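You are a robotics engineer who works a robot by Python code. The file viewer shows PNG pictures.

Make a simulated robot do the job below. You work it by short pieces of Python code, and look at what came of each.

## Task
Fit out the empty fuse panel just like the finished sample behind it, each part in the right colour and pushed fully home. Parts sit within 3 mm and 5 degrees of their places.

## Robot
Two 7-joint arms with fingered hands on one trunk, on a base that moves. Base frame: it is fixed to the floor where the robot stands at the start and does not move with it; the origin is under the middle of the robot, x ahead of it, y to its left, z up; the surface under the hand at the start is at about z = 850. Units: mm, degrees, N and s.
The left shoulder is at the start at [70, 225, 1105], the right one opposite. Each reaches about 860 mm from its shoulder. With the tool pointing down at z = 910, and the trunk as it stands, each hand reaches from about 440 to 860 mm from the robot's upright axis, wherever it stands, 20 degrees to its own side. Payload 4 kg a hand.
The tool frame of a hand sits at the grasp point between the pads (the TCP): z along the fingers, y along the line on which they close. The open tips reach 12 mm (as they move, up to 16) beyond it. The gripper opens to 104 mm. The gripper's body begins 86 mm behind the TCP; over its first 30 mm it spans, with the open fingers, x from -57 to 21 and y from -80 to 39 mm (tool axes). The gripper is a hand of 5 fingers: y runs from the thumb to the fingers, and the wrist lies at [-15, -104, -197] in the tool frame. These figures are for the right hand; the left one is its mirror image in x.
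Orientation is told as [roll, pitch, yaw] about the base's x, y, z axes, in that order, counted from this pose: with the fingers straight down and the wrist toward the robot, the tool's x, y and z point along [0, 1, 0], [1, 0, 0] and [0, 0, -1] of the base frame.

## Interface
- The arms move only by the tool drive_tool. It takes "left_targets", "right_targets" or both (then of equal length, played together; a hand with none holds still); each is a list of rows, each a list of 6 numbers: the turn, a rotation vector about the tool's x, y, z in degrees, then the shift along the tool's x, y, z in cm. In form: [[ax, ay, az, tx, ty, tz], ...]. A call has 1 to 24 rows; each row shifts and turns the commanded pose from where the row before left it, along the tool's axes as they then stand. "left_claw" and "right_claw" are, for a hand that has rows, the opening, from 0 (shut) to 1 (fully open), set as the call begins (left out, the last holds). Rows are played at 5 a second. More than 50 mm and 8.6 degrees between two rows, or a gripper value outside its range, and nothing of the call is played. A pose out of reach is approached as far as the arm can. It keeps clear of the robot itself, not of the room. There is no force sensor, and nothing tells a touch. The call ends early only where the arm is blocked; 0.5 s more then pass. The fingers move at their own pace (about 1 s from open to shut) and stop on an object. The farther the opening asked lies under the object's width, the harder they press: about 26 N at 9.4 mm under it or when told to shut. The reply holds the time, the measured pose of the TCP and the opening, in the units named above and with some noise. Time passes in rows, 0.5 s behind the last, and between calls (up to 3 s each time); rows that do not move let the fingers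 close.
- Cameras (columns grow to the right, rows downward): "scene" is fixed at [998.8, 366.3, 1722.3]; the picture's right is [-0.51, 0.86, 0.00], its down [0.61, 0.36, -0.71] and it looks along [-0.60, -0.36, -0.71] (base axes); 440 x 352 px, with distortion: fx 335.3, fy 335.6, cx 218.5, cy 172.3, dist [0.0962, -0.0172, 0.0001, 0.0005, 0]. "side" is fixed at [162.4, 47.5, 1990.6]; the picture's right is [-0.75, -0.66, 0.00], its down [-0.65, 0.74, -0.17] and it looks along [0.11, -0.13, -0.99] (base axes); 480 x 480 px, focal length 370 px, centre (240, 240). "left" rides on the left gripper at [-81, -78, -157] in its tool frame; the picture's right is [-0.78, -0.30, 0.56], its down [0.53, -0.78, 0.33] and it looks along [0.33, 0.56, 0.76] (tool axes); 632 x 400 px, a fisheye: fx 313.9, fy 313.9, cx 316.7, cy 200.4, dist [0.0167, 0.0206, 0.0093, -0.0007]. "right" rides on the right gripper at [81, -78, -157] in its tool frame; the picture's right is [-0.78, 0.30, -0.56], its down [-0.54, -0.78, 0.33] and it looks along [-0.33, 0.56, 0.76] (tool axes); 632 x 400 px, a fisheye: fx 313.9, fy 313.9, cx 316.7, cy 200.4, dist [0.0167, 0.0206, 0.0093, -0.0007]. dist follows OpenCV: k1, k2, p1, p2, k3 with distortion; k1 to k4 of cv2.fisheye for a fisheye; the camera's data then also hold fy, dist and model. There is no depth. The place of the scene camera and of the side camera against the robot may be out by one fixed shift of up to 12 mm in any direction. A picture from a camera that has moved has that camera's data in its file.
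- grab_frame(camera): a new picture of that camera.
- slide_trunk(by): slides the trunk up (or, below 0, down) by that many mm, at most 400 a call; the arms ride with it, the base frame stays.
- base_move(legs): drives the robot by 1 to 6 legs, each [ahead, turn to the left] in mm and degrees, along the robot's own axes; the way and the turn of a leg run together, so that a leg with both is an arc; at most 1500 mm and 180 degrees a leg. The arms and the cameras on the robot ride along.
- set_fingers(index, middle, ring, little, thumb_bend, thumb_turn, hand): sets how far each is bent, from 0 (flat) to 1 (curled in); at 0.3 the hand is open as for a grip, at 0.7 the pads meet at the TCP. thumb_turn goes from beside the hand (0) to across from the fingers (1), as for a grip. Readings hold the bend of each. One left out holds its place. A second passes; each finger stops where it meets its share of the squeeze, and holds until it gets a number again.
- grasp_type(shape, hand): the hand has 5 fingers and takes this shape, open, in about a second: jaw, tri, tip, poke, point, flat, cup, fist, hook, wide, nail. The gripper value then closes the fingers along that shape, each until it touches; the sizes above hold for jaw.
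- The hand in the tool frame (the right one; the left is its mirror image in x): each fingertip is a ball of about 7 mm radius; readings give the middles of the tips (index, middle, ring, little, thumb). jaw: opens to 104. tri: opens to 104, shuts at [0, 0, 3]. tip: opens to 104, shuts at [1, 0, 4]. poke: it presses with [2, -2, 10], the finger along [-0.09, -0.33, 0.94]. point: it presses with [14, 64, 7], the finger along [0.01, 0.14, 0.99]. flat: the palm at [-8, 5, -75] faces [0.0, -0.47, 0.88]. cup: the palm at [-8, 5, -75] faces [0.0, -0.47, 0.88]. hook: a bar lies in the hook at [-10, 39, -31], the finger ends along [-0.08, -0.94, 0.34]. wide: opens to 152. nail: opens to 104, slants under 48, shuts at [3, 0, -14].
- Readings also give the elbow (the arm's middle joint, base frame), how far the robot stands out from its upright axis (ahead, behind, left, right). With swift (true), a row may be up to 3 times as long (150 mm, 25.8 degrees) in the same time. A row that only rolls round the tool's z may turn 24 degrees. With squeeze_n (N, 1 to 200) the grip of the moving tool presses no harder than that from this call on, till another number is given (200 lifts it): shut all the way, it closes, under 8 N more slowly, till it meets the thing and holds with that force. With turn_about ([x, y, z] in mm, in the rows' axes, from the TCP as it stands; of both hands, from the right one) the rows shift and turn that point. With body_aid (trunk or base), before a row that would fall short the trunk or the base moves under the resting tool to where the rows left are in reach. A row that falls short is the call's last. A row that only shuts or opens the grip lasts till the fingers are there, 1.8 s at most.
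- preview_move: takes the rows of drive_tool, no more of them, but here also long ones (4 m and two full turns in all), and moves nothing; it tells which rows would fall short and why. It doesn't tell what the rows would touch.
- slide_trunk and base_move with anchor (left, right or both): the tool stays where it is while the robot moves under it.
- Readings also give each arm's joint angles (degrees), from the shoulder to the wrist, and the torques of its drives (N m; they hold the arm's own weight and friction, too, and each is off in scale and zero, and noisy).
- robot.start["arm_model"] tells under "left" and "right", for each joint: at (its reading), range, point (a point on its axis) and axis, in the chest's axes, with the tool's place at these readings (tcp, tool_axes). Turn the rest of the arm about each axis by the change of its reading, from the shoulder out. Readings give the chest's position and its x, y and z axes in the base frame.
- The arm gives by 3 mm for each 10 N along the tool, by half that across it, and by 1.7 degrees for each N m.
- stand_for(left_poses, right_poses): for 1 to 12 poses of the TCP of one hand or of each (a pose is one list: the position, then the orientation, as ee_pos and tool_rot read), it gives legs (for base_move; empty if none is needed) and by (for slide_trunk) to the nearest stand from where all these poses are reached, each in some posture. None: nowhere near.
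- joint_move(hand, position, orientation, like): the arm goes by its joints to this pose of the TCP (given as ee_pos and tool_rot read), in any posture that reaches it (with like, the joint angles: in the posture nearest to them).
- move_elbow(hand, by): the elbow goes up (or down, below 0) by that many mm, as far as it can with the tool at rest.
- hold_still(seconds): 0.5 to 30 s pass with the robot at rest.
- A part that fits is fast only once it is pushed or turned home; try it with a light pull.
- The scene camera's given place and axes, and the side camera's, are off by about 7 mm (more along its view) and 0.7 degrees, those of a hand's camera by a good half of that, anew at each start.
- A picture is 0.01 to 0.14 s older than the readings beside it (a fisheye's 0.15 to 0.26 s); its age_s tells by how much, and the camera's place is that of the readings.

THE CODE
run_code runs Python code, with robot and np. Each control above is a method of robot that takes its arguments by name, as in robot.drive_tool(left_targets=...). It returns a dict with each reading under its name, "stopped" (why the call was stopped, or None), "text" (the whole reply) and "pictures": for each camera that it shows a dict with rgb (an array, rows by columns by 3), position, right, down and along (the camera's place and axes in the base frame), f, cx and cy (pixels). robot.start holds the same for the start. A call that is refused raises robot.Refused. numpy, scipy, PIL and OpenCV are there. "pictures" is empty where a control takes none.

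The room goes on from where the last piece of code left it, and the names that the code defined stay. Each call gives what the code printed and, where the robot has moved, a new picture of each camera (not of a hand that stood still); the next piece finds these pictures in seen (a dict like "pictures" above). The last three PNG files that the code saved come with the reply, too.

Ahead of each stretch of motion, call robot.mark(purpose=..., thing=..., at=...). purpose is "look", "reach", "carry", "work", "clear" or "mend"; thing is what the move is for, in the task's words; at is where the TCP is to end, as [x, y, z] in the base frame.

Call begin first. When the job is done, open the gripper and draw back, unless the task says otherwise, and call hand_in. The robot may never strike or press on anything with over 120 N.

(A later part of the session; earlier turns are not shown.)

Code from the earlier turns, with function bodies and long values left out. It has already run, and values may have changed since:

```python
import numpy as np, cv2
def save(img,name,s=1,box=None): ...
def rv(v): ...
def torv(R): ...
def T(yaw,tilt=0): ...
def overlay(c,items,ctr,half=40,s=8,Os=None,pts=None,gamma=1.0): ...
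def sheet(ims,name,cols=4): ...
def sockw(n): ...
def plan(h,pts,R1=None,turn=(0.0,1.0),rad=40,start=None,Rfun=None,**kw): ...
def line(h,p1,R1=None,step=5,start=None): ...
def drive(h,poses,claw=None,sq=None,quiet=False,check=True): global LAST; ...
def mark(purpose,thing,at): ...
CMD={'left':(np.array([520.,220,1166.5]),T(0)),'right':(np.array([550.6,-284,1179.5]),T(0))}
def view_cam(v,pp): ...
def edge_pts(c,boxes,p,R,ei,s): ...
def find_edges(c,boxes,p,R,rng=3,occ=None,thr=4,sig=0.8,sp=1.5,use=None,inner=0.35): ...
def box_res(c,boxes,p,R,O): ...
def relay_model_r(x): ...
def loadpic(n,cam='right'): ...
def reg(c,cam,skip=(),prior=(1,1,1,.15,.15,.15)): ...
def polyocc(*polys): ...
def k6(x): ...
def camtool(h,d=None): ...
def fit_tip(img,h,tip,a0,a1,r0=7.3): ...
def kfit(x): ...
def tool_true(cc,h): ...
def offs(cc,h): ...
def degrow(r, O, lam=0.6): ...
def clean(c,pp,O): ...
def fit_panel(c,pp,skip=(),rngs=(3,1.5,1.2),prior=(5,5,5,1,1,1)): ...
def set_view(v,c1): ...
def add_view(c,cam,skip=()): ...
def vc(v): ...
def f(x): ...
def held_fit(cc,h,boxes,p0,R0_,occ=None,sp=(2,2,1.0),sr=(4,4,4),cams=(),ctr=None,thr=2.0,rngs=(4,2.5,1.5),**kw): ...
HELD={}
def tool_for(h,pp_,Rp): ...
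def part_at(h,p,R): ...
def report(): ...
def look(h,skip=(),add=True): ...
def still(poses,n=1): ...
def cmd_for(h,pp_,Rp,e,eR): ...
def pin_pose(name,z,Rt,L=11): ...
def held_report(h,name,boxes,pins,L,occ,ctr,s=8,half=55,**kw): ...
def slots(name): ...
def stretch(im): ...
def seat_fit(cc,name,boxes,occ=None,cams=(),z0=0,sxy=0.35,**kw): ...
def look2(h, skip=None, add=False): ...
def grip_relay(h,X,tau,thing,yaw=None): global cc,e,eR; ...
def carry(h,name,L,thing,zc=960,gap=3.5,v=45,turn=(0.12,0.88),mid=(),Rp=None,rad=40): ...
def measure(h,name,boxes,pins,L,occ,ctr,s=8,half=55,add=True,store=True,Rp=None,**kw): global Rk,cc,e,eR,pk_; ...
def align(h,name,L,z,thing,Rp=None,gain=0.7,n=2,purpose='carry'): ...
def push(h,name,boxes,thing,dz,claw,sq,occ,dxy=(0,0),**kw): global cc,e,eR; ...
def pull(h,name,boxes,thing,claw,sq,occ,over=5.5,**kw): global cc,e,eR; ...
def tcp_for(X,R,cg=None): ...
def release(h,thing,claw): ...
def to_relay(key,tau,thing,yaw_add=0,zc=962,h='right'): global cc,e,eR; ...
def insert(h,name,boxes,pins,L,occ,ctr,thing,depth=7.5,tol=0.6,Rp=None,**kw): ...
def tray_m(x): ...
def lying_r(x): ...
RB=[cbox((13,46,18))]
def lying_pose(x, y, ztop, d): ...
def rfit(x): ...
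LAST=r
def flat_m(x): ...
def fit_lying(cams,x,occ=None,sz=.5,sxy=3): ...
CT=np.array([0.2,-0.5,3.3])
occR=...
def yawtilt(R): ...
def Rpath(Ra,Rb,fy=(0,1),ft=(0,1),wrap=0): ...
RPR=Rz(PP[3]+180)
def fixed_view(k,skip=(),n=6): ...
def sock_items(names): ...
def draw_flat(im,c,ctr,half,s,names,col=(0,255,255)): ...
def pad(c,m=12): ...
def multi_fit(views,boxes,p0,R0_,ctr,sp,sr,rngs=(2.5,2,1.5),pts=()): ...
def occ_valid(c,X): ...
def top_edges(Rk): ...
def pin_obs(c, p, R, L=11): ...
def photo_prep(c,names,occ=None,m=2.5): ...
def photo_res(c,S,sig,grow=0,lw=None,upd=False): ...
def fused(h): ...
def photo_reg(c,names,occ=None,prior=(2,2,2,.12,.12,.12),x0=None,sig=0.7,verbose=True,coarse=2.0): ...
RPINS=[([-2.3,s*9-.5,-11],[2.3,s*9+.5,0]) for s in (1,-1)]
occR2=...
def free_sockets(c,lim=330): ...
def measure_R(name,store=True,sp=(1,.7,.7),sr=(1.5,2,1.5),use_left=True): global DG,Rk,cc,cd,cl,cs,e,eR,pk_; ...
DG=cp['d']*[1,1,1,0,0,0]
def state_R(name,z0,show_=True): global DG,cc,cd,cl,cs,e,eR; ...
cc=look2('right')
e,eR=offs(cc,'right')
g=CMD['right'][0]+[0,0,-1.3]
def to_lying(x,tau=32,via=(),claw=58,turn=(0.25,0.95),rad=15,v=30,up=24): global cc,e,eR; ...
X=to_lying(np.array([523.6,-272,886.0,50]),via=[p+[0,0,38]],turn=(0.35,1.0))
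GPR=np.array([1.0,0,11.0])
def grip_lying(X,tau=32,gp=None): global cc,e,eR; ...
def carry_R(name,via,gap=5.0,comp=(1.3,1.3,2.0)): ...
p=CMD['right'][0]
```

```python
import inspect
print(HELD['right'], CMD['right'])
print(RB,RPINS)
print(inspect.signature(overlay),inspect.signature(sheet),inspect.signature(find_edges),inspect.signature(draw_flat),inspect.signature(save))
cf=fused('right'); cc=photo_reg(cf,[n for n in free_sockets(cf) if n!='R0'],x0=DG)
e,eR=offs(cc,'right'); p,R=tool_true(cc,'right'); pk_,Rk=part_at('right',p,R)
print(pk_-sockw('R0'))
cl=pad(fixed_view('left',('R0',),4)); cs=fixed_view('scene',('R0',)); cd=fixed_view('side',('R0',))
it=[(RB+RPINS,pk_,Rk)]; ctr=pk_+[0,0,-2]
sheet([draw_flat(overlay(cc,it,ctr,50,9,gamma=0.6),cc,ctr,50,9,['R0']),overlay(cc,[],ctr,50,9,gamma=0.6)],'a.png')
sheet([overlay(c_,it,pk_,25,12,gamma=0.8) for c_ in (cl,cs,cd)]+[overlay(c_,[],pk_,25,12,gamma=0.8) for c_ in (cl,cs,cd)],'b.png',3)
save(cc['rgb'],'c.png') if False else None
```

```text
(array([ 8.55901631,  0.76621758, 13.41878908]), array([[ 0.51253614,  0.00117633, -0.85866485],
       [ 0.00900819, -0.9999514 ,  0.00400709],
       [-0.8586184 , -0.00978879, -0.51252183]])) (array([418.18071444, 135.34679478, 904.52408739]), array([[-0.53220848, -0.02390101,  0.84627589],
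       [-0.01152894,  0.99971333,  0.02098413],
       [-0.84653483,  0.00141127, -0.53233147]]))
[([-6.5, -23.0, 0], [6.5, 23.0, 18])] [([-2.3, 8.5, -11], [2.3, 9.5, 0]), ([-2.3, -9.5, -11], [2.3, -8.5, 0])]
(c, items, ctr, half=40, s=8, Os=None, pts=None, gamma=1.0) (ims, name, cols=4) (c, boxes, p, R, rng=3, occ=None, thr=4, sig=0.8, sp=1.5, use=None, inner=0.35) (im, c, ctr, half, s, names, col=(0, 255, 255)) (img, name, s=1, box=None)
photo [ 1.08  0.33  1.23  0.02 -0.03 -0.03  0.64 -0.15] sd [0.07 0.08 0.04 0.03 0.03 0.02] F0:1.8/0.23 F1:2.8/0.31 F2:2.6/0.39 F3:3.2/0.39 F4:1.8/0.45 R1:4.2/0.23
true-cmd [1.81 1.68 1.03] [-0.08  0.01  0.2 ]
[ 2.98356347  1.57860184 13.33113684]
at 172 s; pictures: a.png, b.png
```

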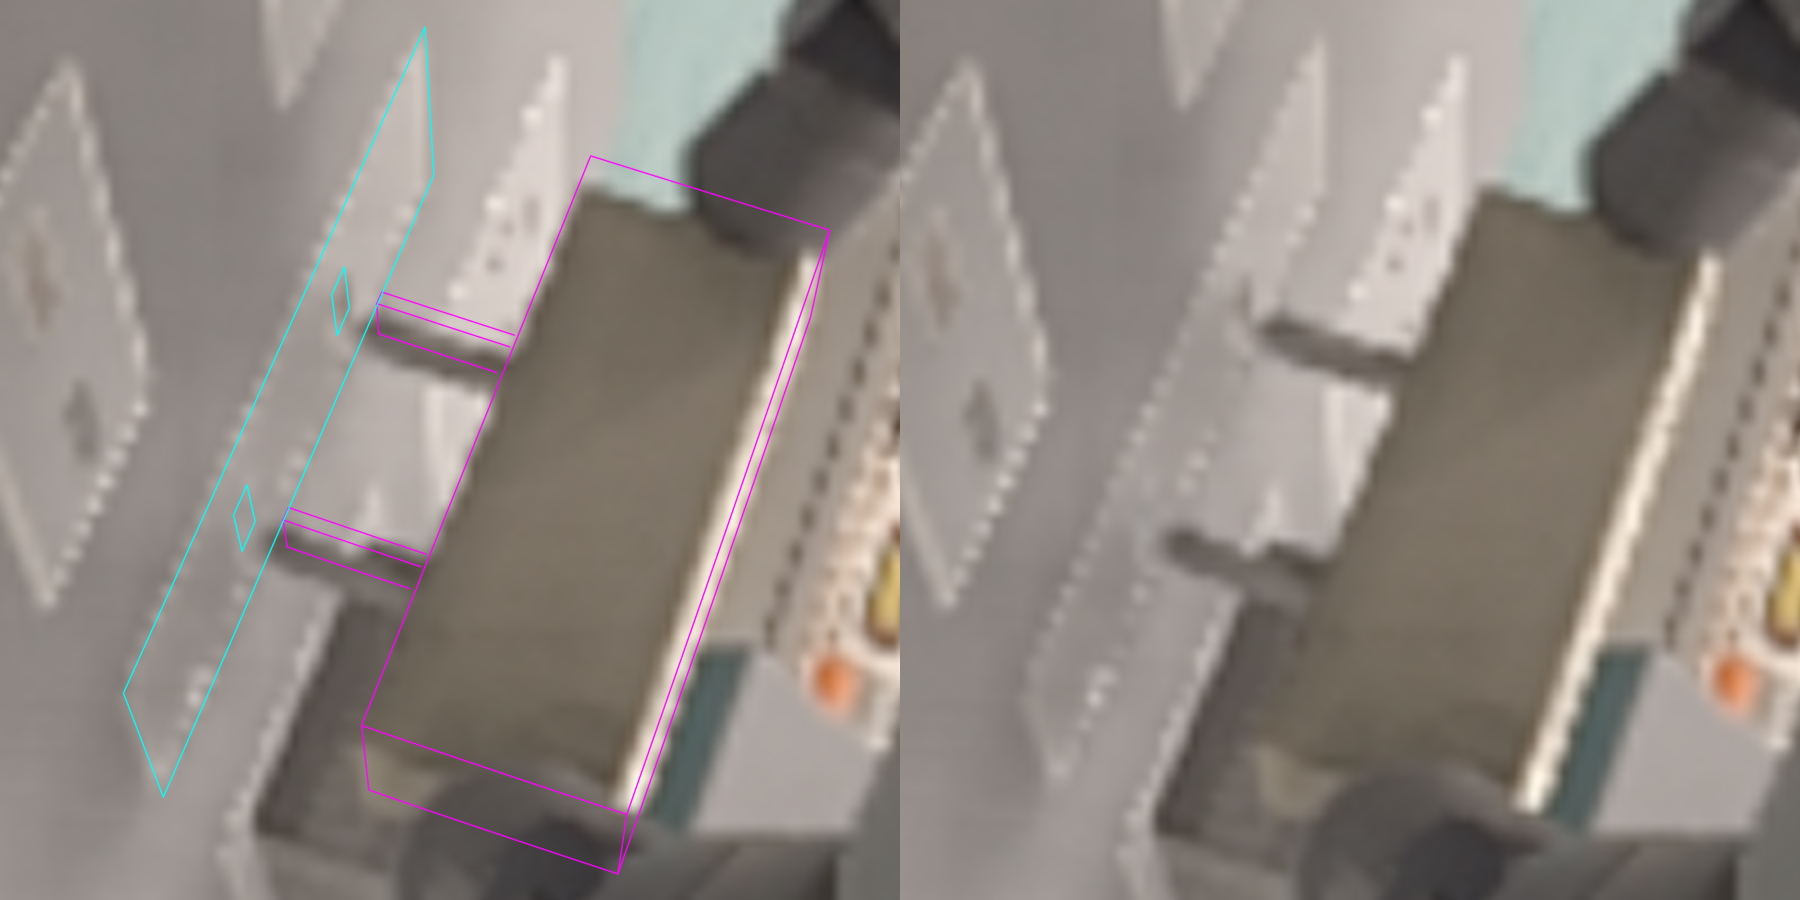

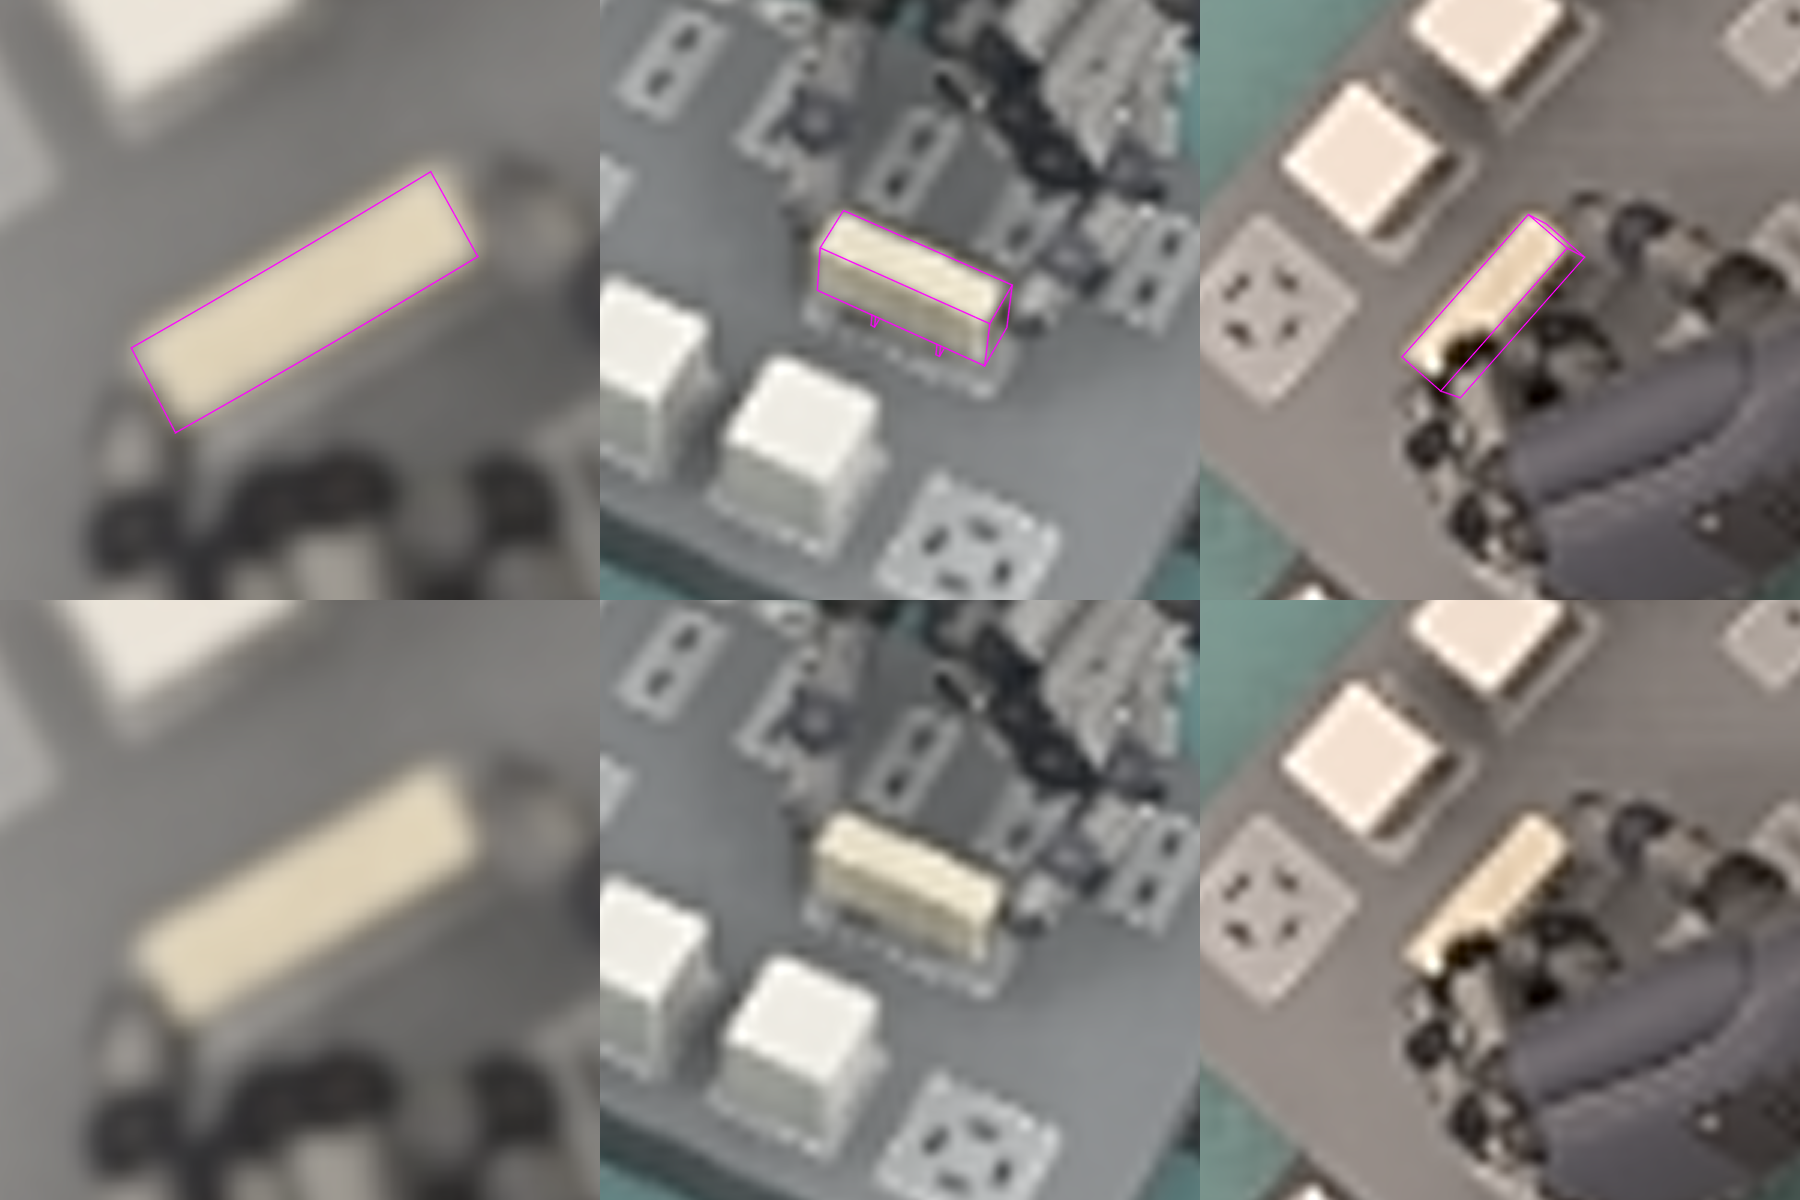

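```python
p0=pk_+[0.3,-1.9,-0.2]
O=find_edges(cl,RB,p0,Rk,rng=2,occ=occ_valid,use=None,thr=2.5,inner=1)
print(O[:3]); print(np.unique(O[:,0]) if len(O) else None, O.shape)
views=[dict(c=cc,occ=occR2,inner=0.4,use=list(range(12))),dict(c=cl,occ=occ_valid,use=None,inner=1,w=1.5),dict(c=cs,use=[5,7,4],inner=0.3,w=1),dict(c=cd,use=[5],inner=1,w=0.7),dict(c=cc,use=[20,21,22,23,32,33,34,35],inner=0,w=0.8)]
p1,R1,Os=multi_fit(views,RB+RPINS,p0,Rk,(0,0,10.5),(1,1,.7),(1.5,2,1.5),rngs=(2,1.5,1.2))
print('part vs socket',np.round(p1-sockw('R0'),2),np.round(torv(R1@RPR.T),2),'pin tips',np.round(p1+R1@[0,0,-11]-sockw('R0'),2))
it=[(RB+RPINS,p1,R1)]; ctr=p1+[0,0,-2]
sheet([draw_flat(overlay(cc,it,ctr,50,9,np.vstack([Os[0],Os[4]]),gamma=0.6),cc,ctr,50,9,['R0']),overlay(cc,[],ctr,50,9,gamma=0.6)],'a.png')
sheet([overlay(v['c'],it,p1,25,12,O,gamma=0.8) for v,O in zip(views[1:4],Os[1:4])],'b.png',3)
print('tips world', [np.round(p+R@np.array(t)-p1,1) for t in LAST['right_fingertips']] if 'right_fingertips' in LAST else [k for k in LAST.keys()])
```

```text
[[ 1.00000000e+00  2.75904463e-01  5.11542343e+02  3.36107675e+02
  -8.86231269e-01  4.63243066e-01  1.00000000e+00]
 [ 1.00000000e+00  7.24095537e-01  5.13719276e+02  3.38991893e+02
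  -8.86231269e-01  4.63243066e-01  1.00000000e+00]
 [ 3.00000000e+00  2.71712666e-01  5.37057904e+02  3.21092704e+02
   8.74148304e-01 -4.85659080e-01  1.00000000e+00]]
[1. 3. 5. 7.] (36, 7)
shift [0.27 0.35 0.12] rot [ 0.02  0.02 -0.45] grow [ 0.3   0.07 -0.04  0.01  0.24] sd [0.12 0.17 0.05 0.22 0.96 0.37] [101, 45, 27, 9, 31] [0.31, 0.09, 0.12, 0.04, 0.37]
part vs socket [ 3.55  0.03 13.26] [-0.25  1.36 -0.72] pin tips [ 3.29 -0.01  2.26]
tips world [array([-4.3, 28.9, 12.6]), array([-51.3,  -2.3,  52.7]), array([-48.4,  -5.5,  70.9]), array([-47.2,  -6.4,  84. ]), array([ -4.1, -27.1,  12.3])]
at 172 s; pictures: a.png, b.png
```

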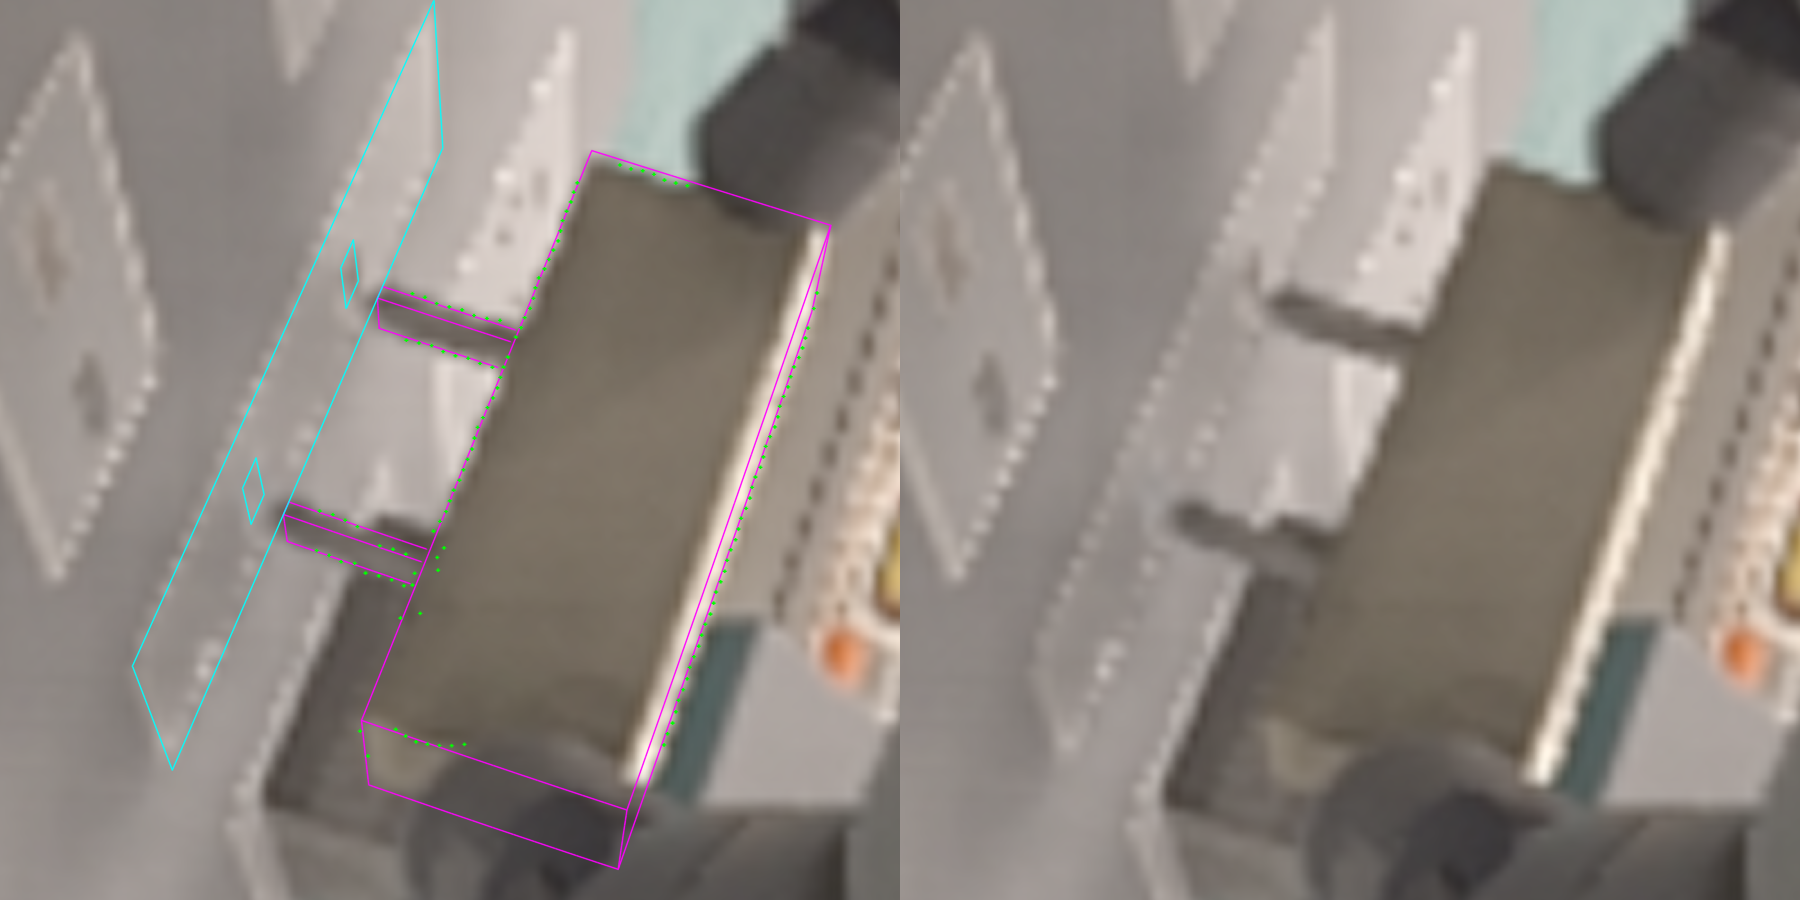

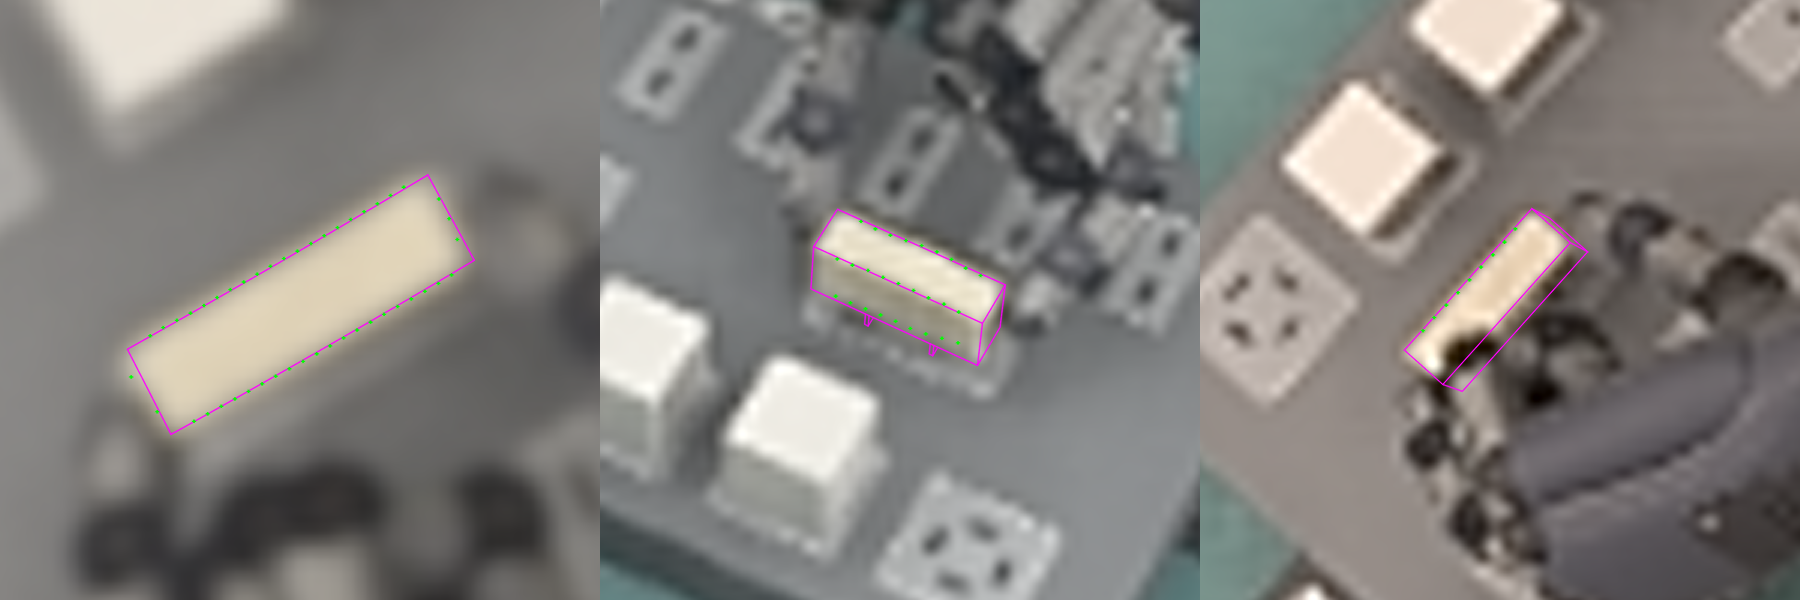

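```python
HELD['right']=(R.T@(p1-p),R.T@R1); pk_,Rk=p1,R1
g,Rg=align('right','R0',11,1.2,'cream resistor',Rp=RPR)
print(g-CMD['right'][0])
r=drive('right',still(line('right',g,Rg,step=4),2))
tips=measure_R('R0')
```

```text
[-3.7131347  -0.12915676 -1.17757527]
right t 173.2 stop None pos [415.5 136.6 903.7] d [1.  1.4 0.4] dR [-0.2 -0.3  0.2] open 42.3 q [  69.    7. -116.  114.  -11.  -69.   27.] chest 1234.6
photo [ 1.31  0.67  1.01 -0.09 -0.02 -0.    0.72 -0.13] sd [0.08 0.09 0.05 0.03 0.03 0.02] F0:2.0/0.23 F1:3.0/0.28 F2:2.9/0.43 F3:3.3/0.38 F4:2.0/0.43 R1:3.2/0.28
true-cmd [2.04 0.7  1.34] [-0.18 -0.28  0.12]
shift [-0.85 -0.1  -0.57] rot [ 1.61 -0.32 -0.68] grow [ 0.26  0.12 -0.05  0.11  0.37] sd [0.27 0.19 0.05 0.22 1.02 0.45] [108, 20, 25, 9, 32] [0.26, 0.12, 0.09, 0.23, 0.44]
part vs socket [-0.41 -0.8  11.98] [ 1.44 -0.2  -0.98] pin tips [-0.37 -0.52  0.98]
at 173 s; pictures: scene, right, side, a.png, b.png
```

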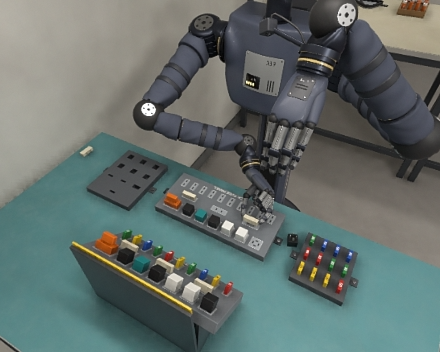

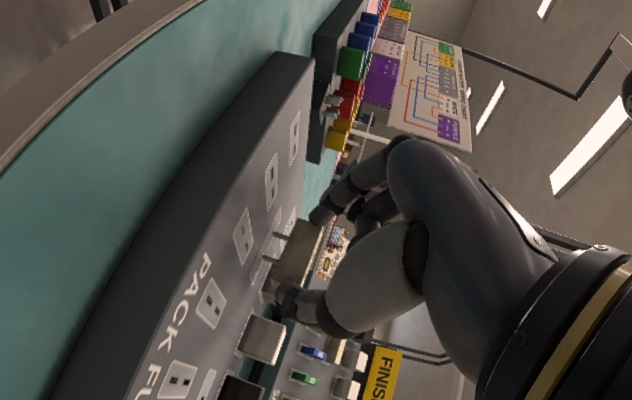

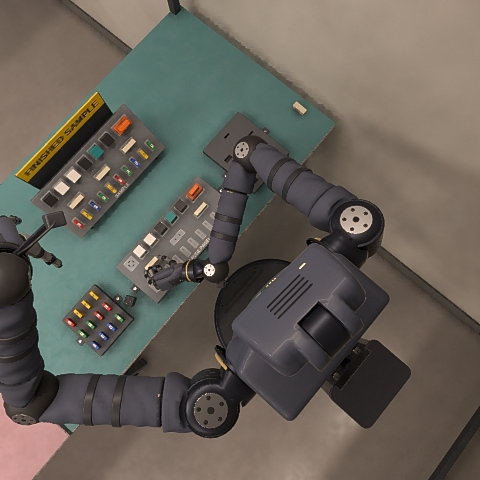

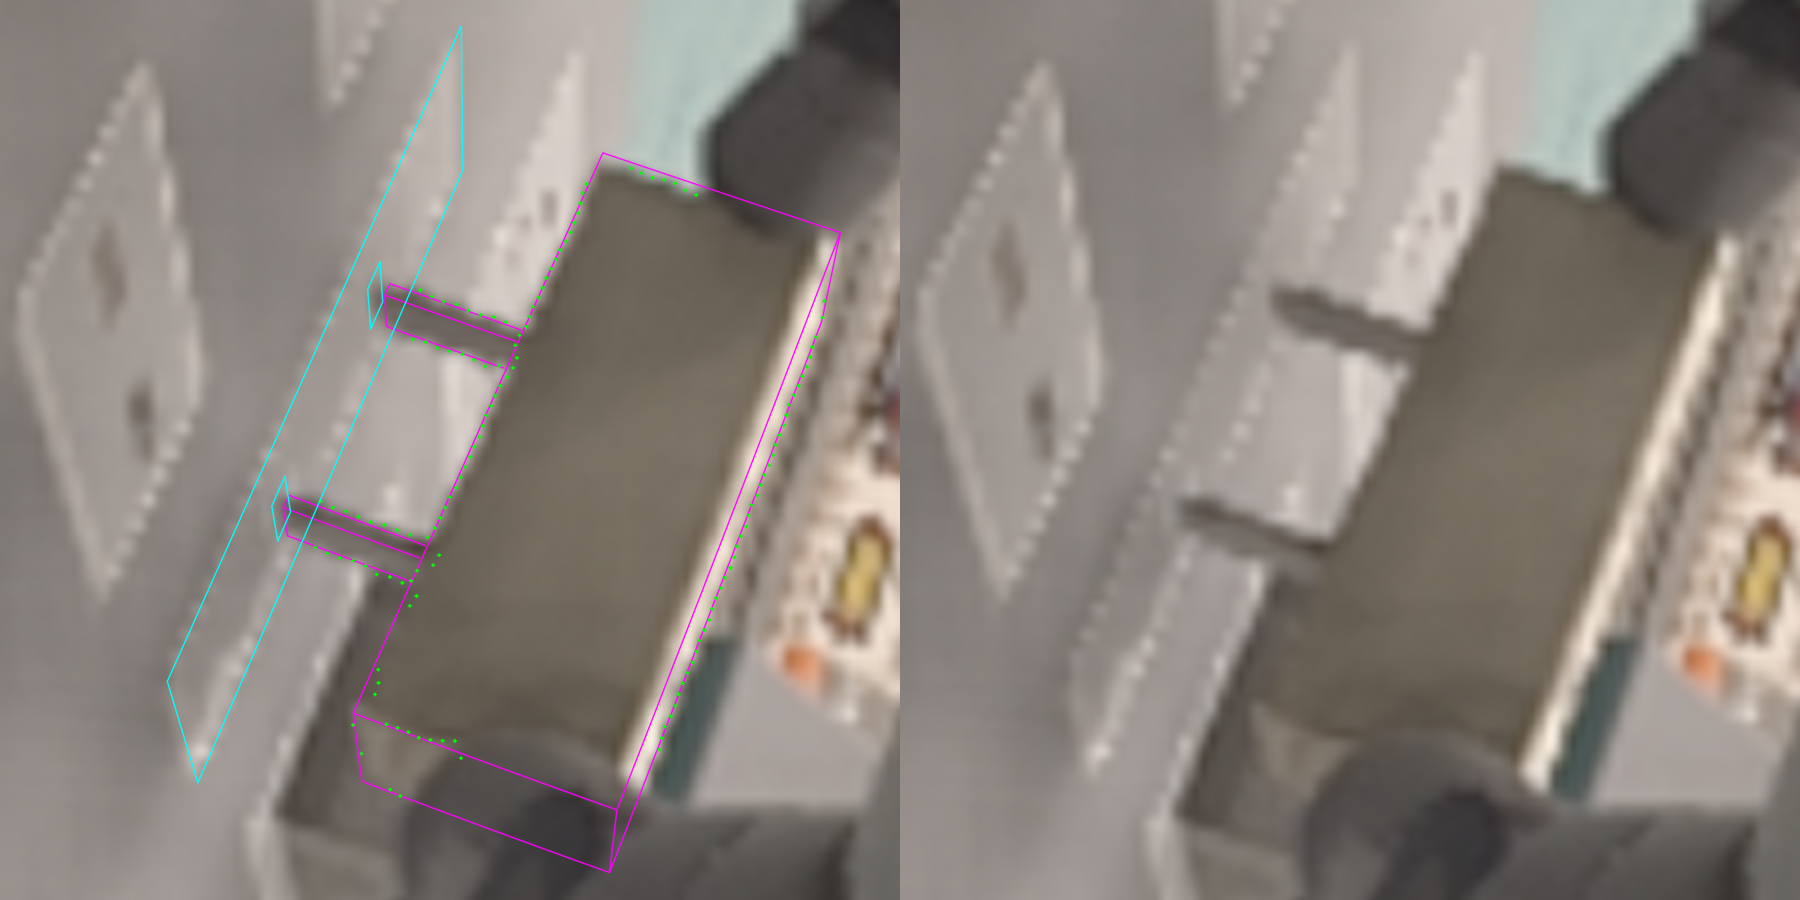

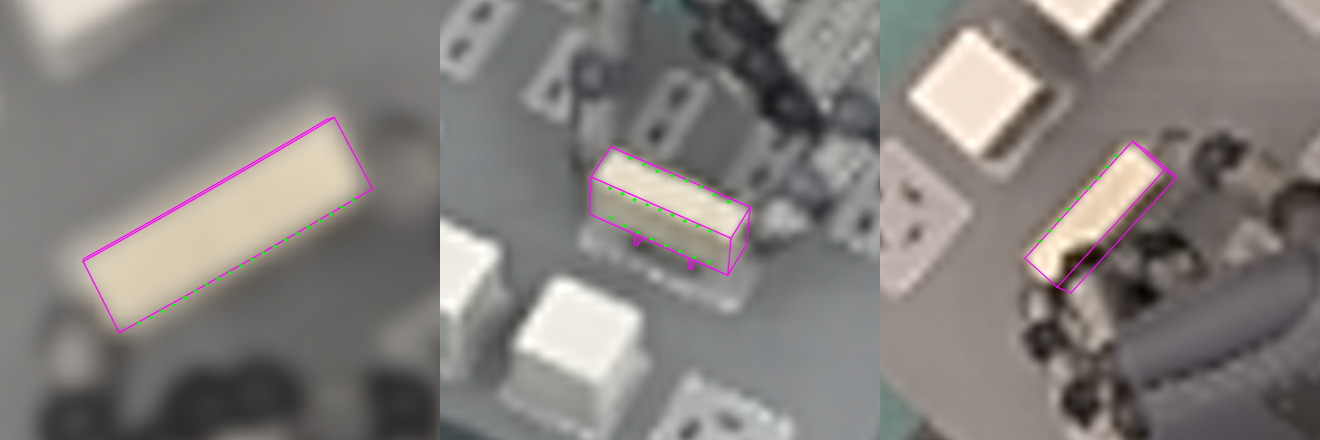

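```python
g,Rg=align('right','R0',11,-5,'cream resistor',Rp=RPR,gain=0.6,purpose='work')
g=g+[-0.1,0,0]
print(g-CMD['right'][0])
p_,R_=CMD['right']
first=(np.r_[g[:2],p_[2]-0.6],Rg)
r=drive('right',still([first]+line('right',g,Rg,step=2.2,start=first),1))
print(r['right_joint torques'])
X=state_R('R0',0)
```

```text
[ 0.32213316  0.84466378 -5.97030195]
right t 174.4 stop None pos [414.5 136.1 899.5] d [-0.3  0.   2.1] dR [-0.1 -0.3 -0.1] open 42.3 q [  69.    7. -116.  114.  -11.  -68.   27.] chest 1234.7
[10.08, -1.88, 4.54, 1.61, -0.37, -0.01, 0.03]
true-cmd [1.13 0.85 3.07] [-0.04 -0.38 -0.13]
shift [-1.14 -0.08  0.55] rot [-1.14  1.93  0.48] grow [-0.79  0.25  0.12  0.07] sd [0.26 0.2  0.05 0.21 0.   0.41] [107, 40, 18, 9] [0.88, 0.28, 0.08, 0.12]
part vs socket [-1.14 -0.08  8.3 ] [-1.14  1.93  0.48] slip 0.6
at 174 s; pictures: scene, right, side, a.png
```

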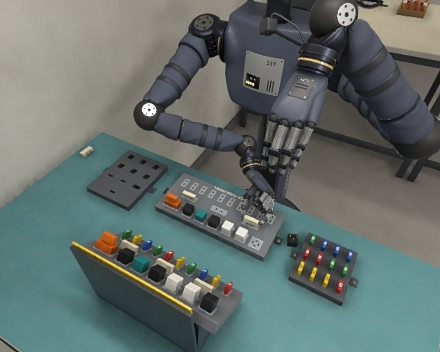

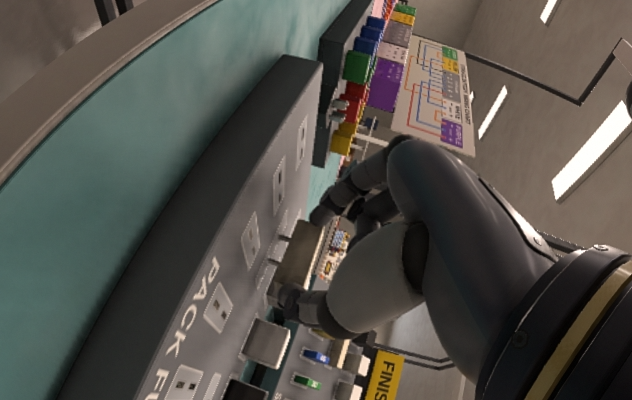

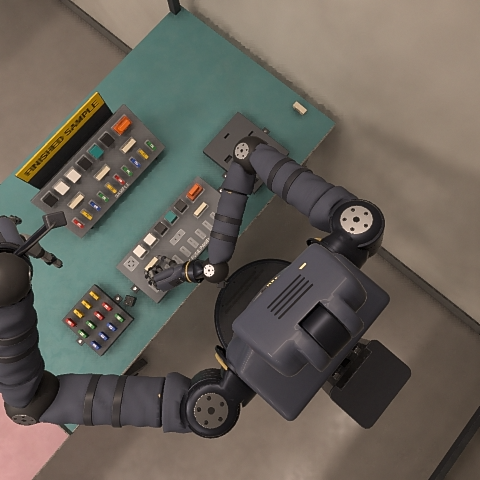

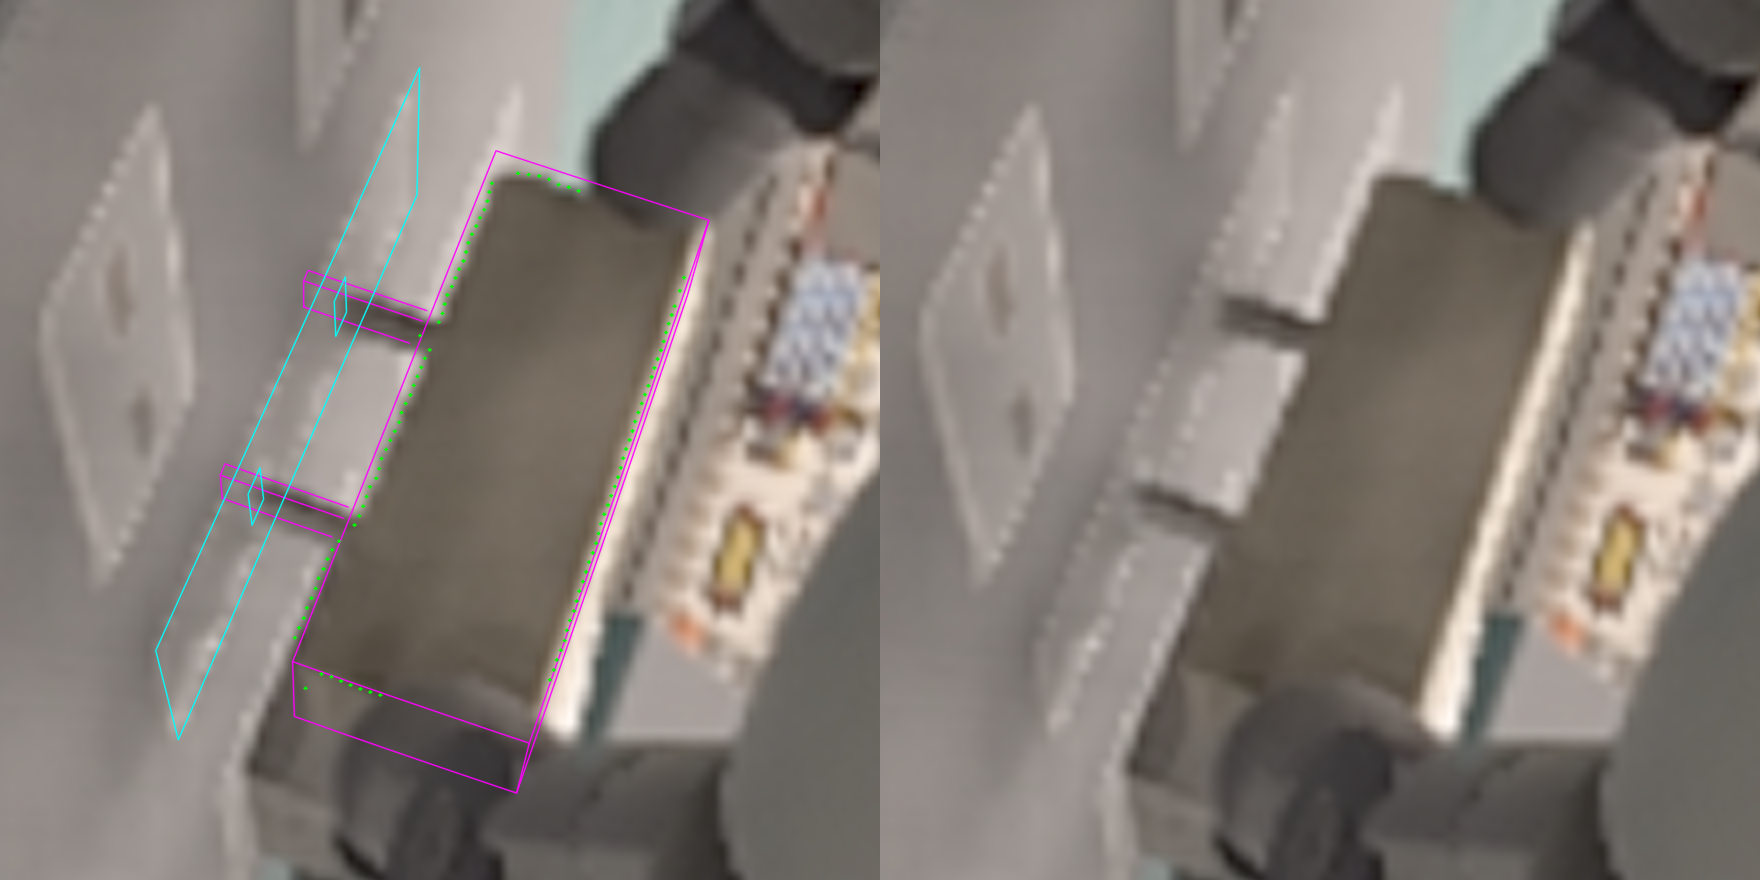

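```python
def state_R2(name,z,tilt,show_=True,fresh=True):
    global cc,e,eR,DG,cl,cs,cd
    if fresh:
        cf=fused('right'); cc=photo_reg(cf,[n for n in free_sockets(cf) if n!=name],x0=DG,verbose=False); DG=cc['d']*[1,1,1,0,0,0]
        e,eR=offs(cc,'right')
        cl=pad(fixed_view('left',(name,),4)); cs=fixed_view('scene',(name,)); cd=fixed_view('side',(name,))
    views=[dict(c=cc,occ=occR2,inner=0.4,use=list(range(12))),dict(c=cl,occ=occ_valid,use=None,inner=1,w=1.5),dict(c=cs,use=[5,7],inner=0.3,w=1),dict(c=cd,use=[5],inner=1,w=0.7)]
    R0_=rv([0,tilt,0])@RPR
    p1,R1,Os=multi_fit(views,RB,sockw(name)+R0_@[0,0,z],R0_,(0,0,-z),(.6,.4,2),(2,3,1.5),rngs=(2.5,1.5,1.2))
    print('part vs socket',np.round(p1-sockw(name),2),np.round(torv(R1@RPR.T),2))
    p,R=tool_true(cc,'right'); print('tips rel',[np.round(p+R@np.array(LAST['right_fingertips'][i])-p1,1) for i in (0,4)])
    it=[(RB+RPINS,p1,R1)]; ctr=p1+[0,0,4]
    sheet([draw_flat(overlay(cc,it,ctr,55,8,Os[0],gamma=0.6),cc,ctr,55,8,[name]),overlay(cc,[],ctr,55,8,gamma=0.6)],'a.png')
    sheet([overlay(v['c'],it,p1,25,10,O,gamma=0.8) for v,O in zip(views[1:4],Os[1:4])],'b.png',3)
    return p1-sockw(name),torv(R1@RPR.T)
X=state_R2('R0',8.8,-5,fresh=False)
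```

```text
shift [ 0.33 -0.28  0.43] rot [-0.96  1.74  0.32] grow [ 0.05 -0.06  0.01  0.1 ] sd [0.32 0.16 0.05 0.25 1.01 0.4 ] [94, 44, 18, 9] [0.09, 0.09, 0.1, 0.19]
part vs socket [-0.17 -0.14  9.21] [-0.95 -3.26  0.36]
tips rel [array([-5. , 29. , 11.2]), array([ -4.1, -27.4,  12.7])]
at 174 s; pictures: a.png, b.png
```

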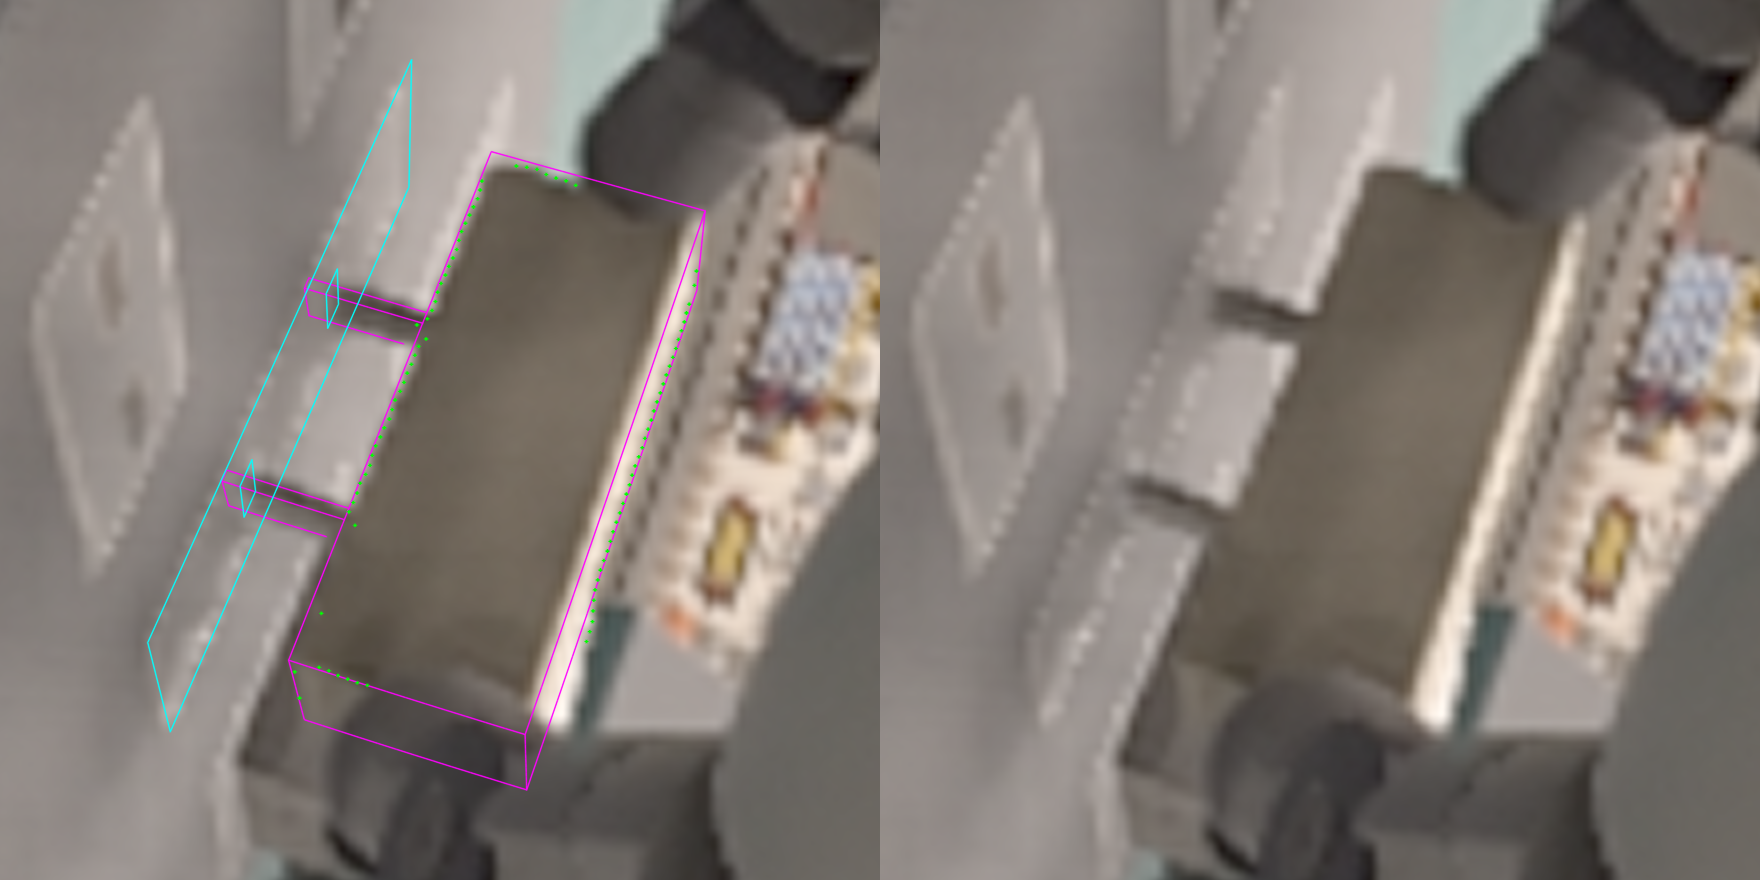

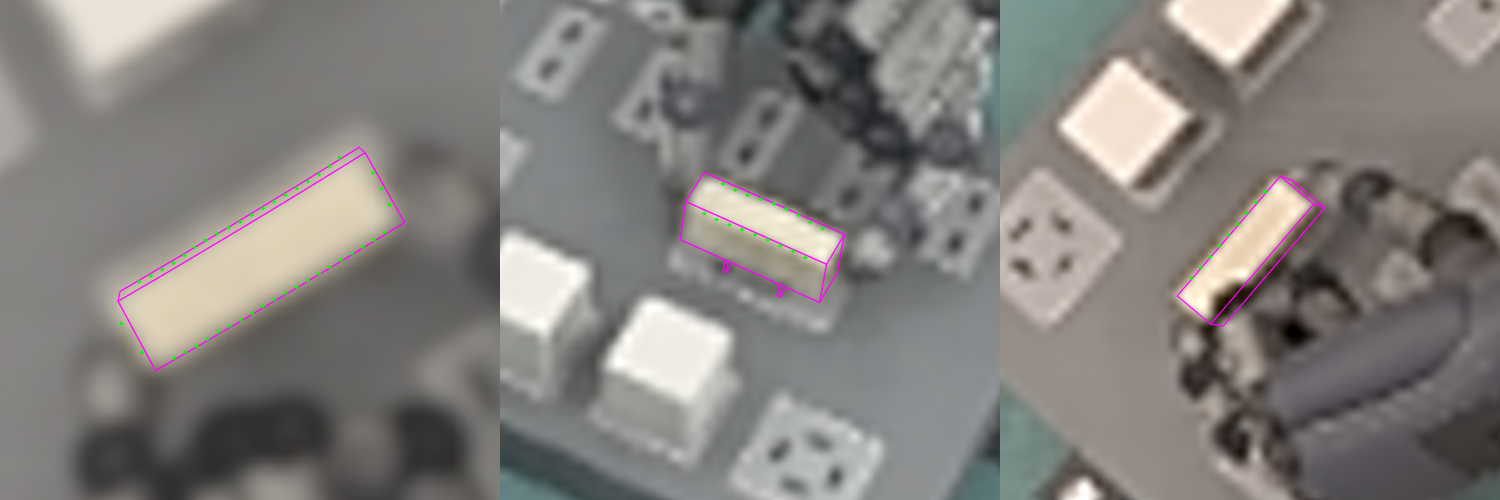

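```python
g=CMD['right'][0]+[1.6,0,-6]; mark('work','cream resistor',g)
r=drive('right',still(line('right',g,step=2.2),1),claw=37,sq=13); print(r['right_joint torques'])
X=state_R2('R0',7,-2)
```

```text
right t 175.6 stop None pos [415.2 137.3 895.7] d [-1.2  1.2  4.3] dR [ 0.1 -0.4  0.1] open 40.7 q [  68.    7. -116.  113.  -12.  -68.   27.] chest 1234.0
[9.08, -0.59, 3.41, 1.05, 0.54, -0.15, 0.05]
true-cmd [-0.84  1.14  4.35] [ 0.16 -0.43  0.04]
shift [-0.12 -0.27 -1.3 ] rot [-1.2  -1.16  1.21] grow [ 0.05 -0.1  -0.01  0.18] sd [0.3  0.18 0.04 0.18 1.07 0.4 ] [103, 43, 18, 9] [0.1, 0.1, 0.1, 0.35]
part vs socket [-0.51 -0.13  5.69] [-1.18 -3.16  1.23]
tips rel [array([-5.1, 29.3, 10.1]), array([ -3. , -26.6,  11.7])]
at 176 s; pictures: scene, right, side, a.png, b.png
```

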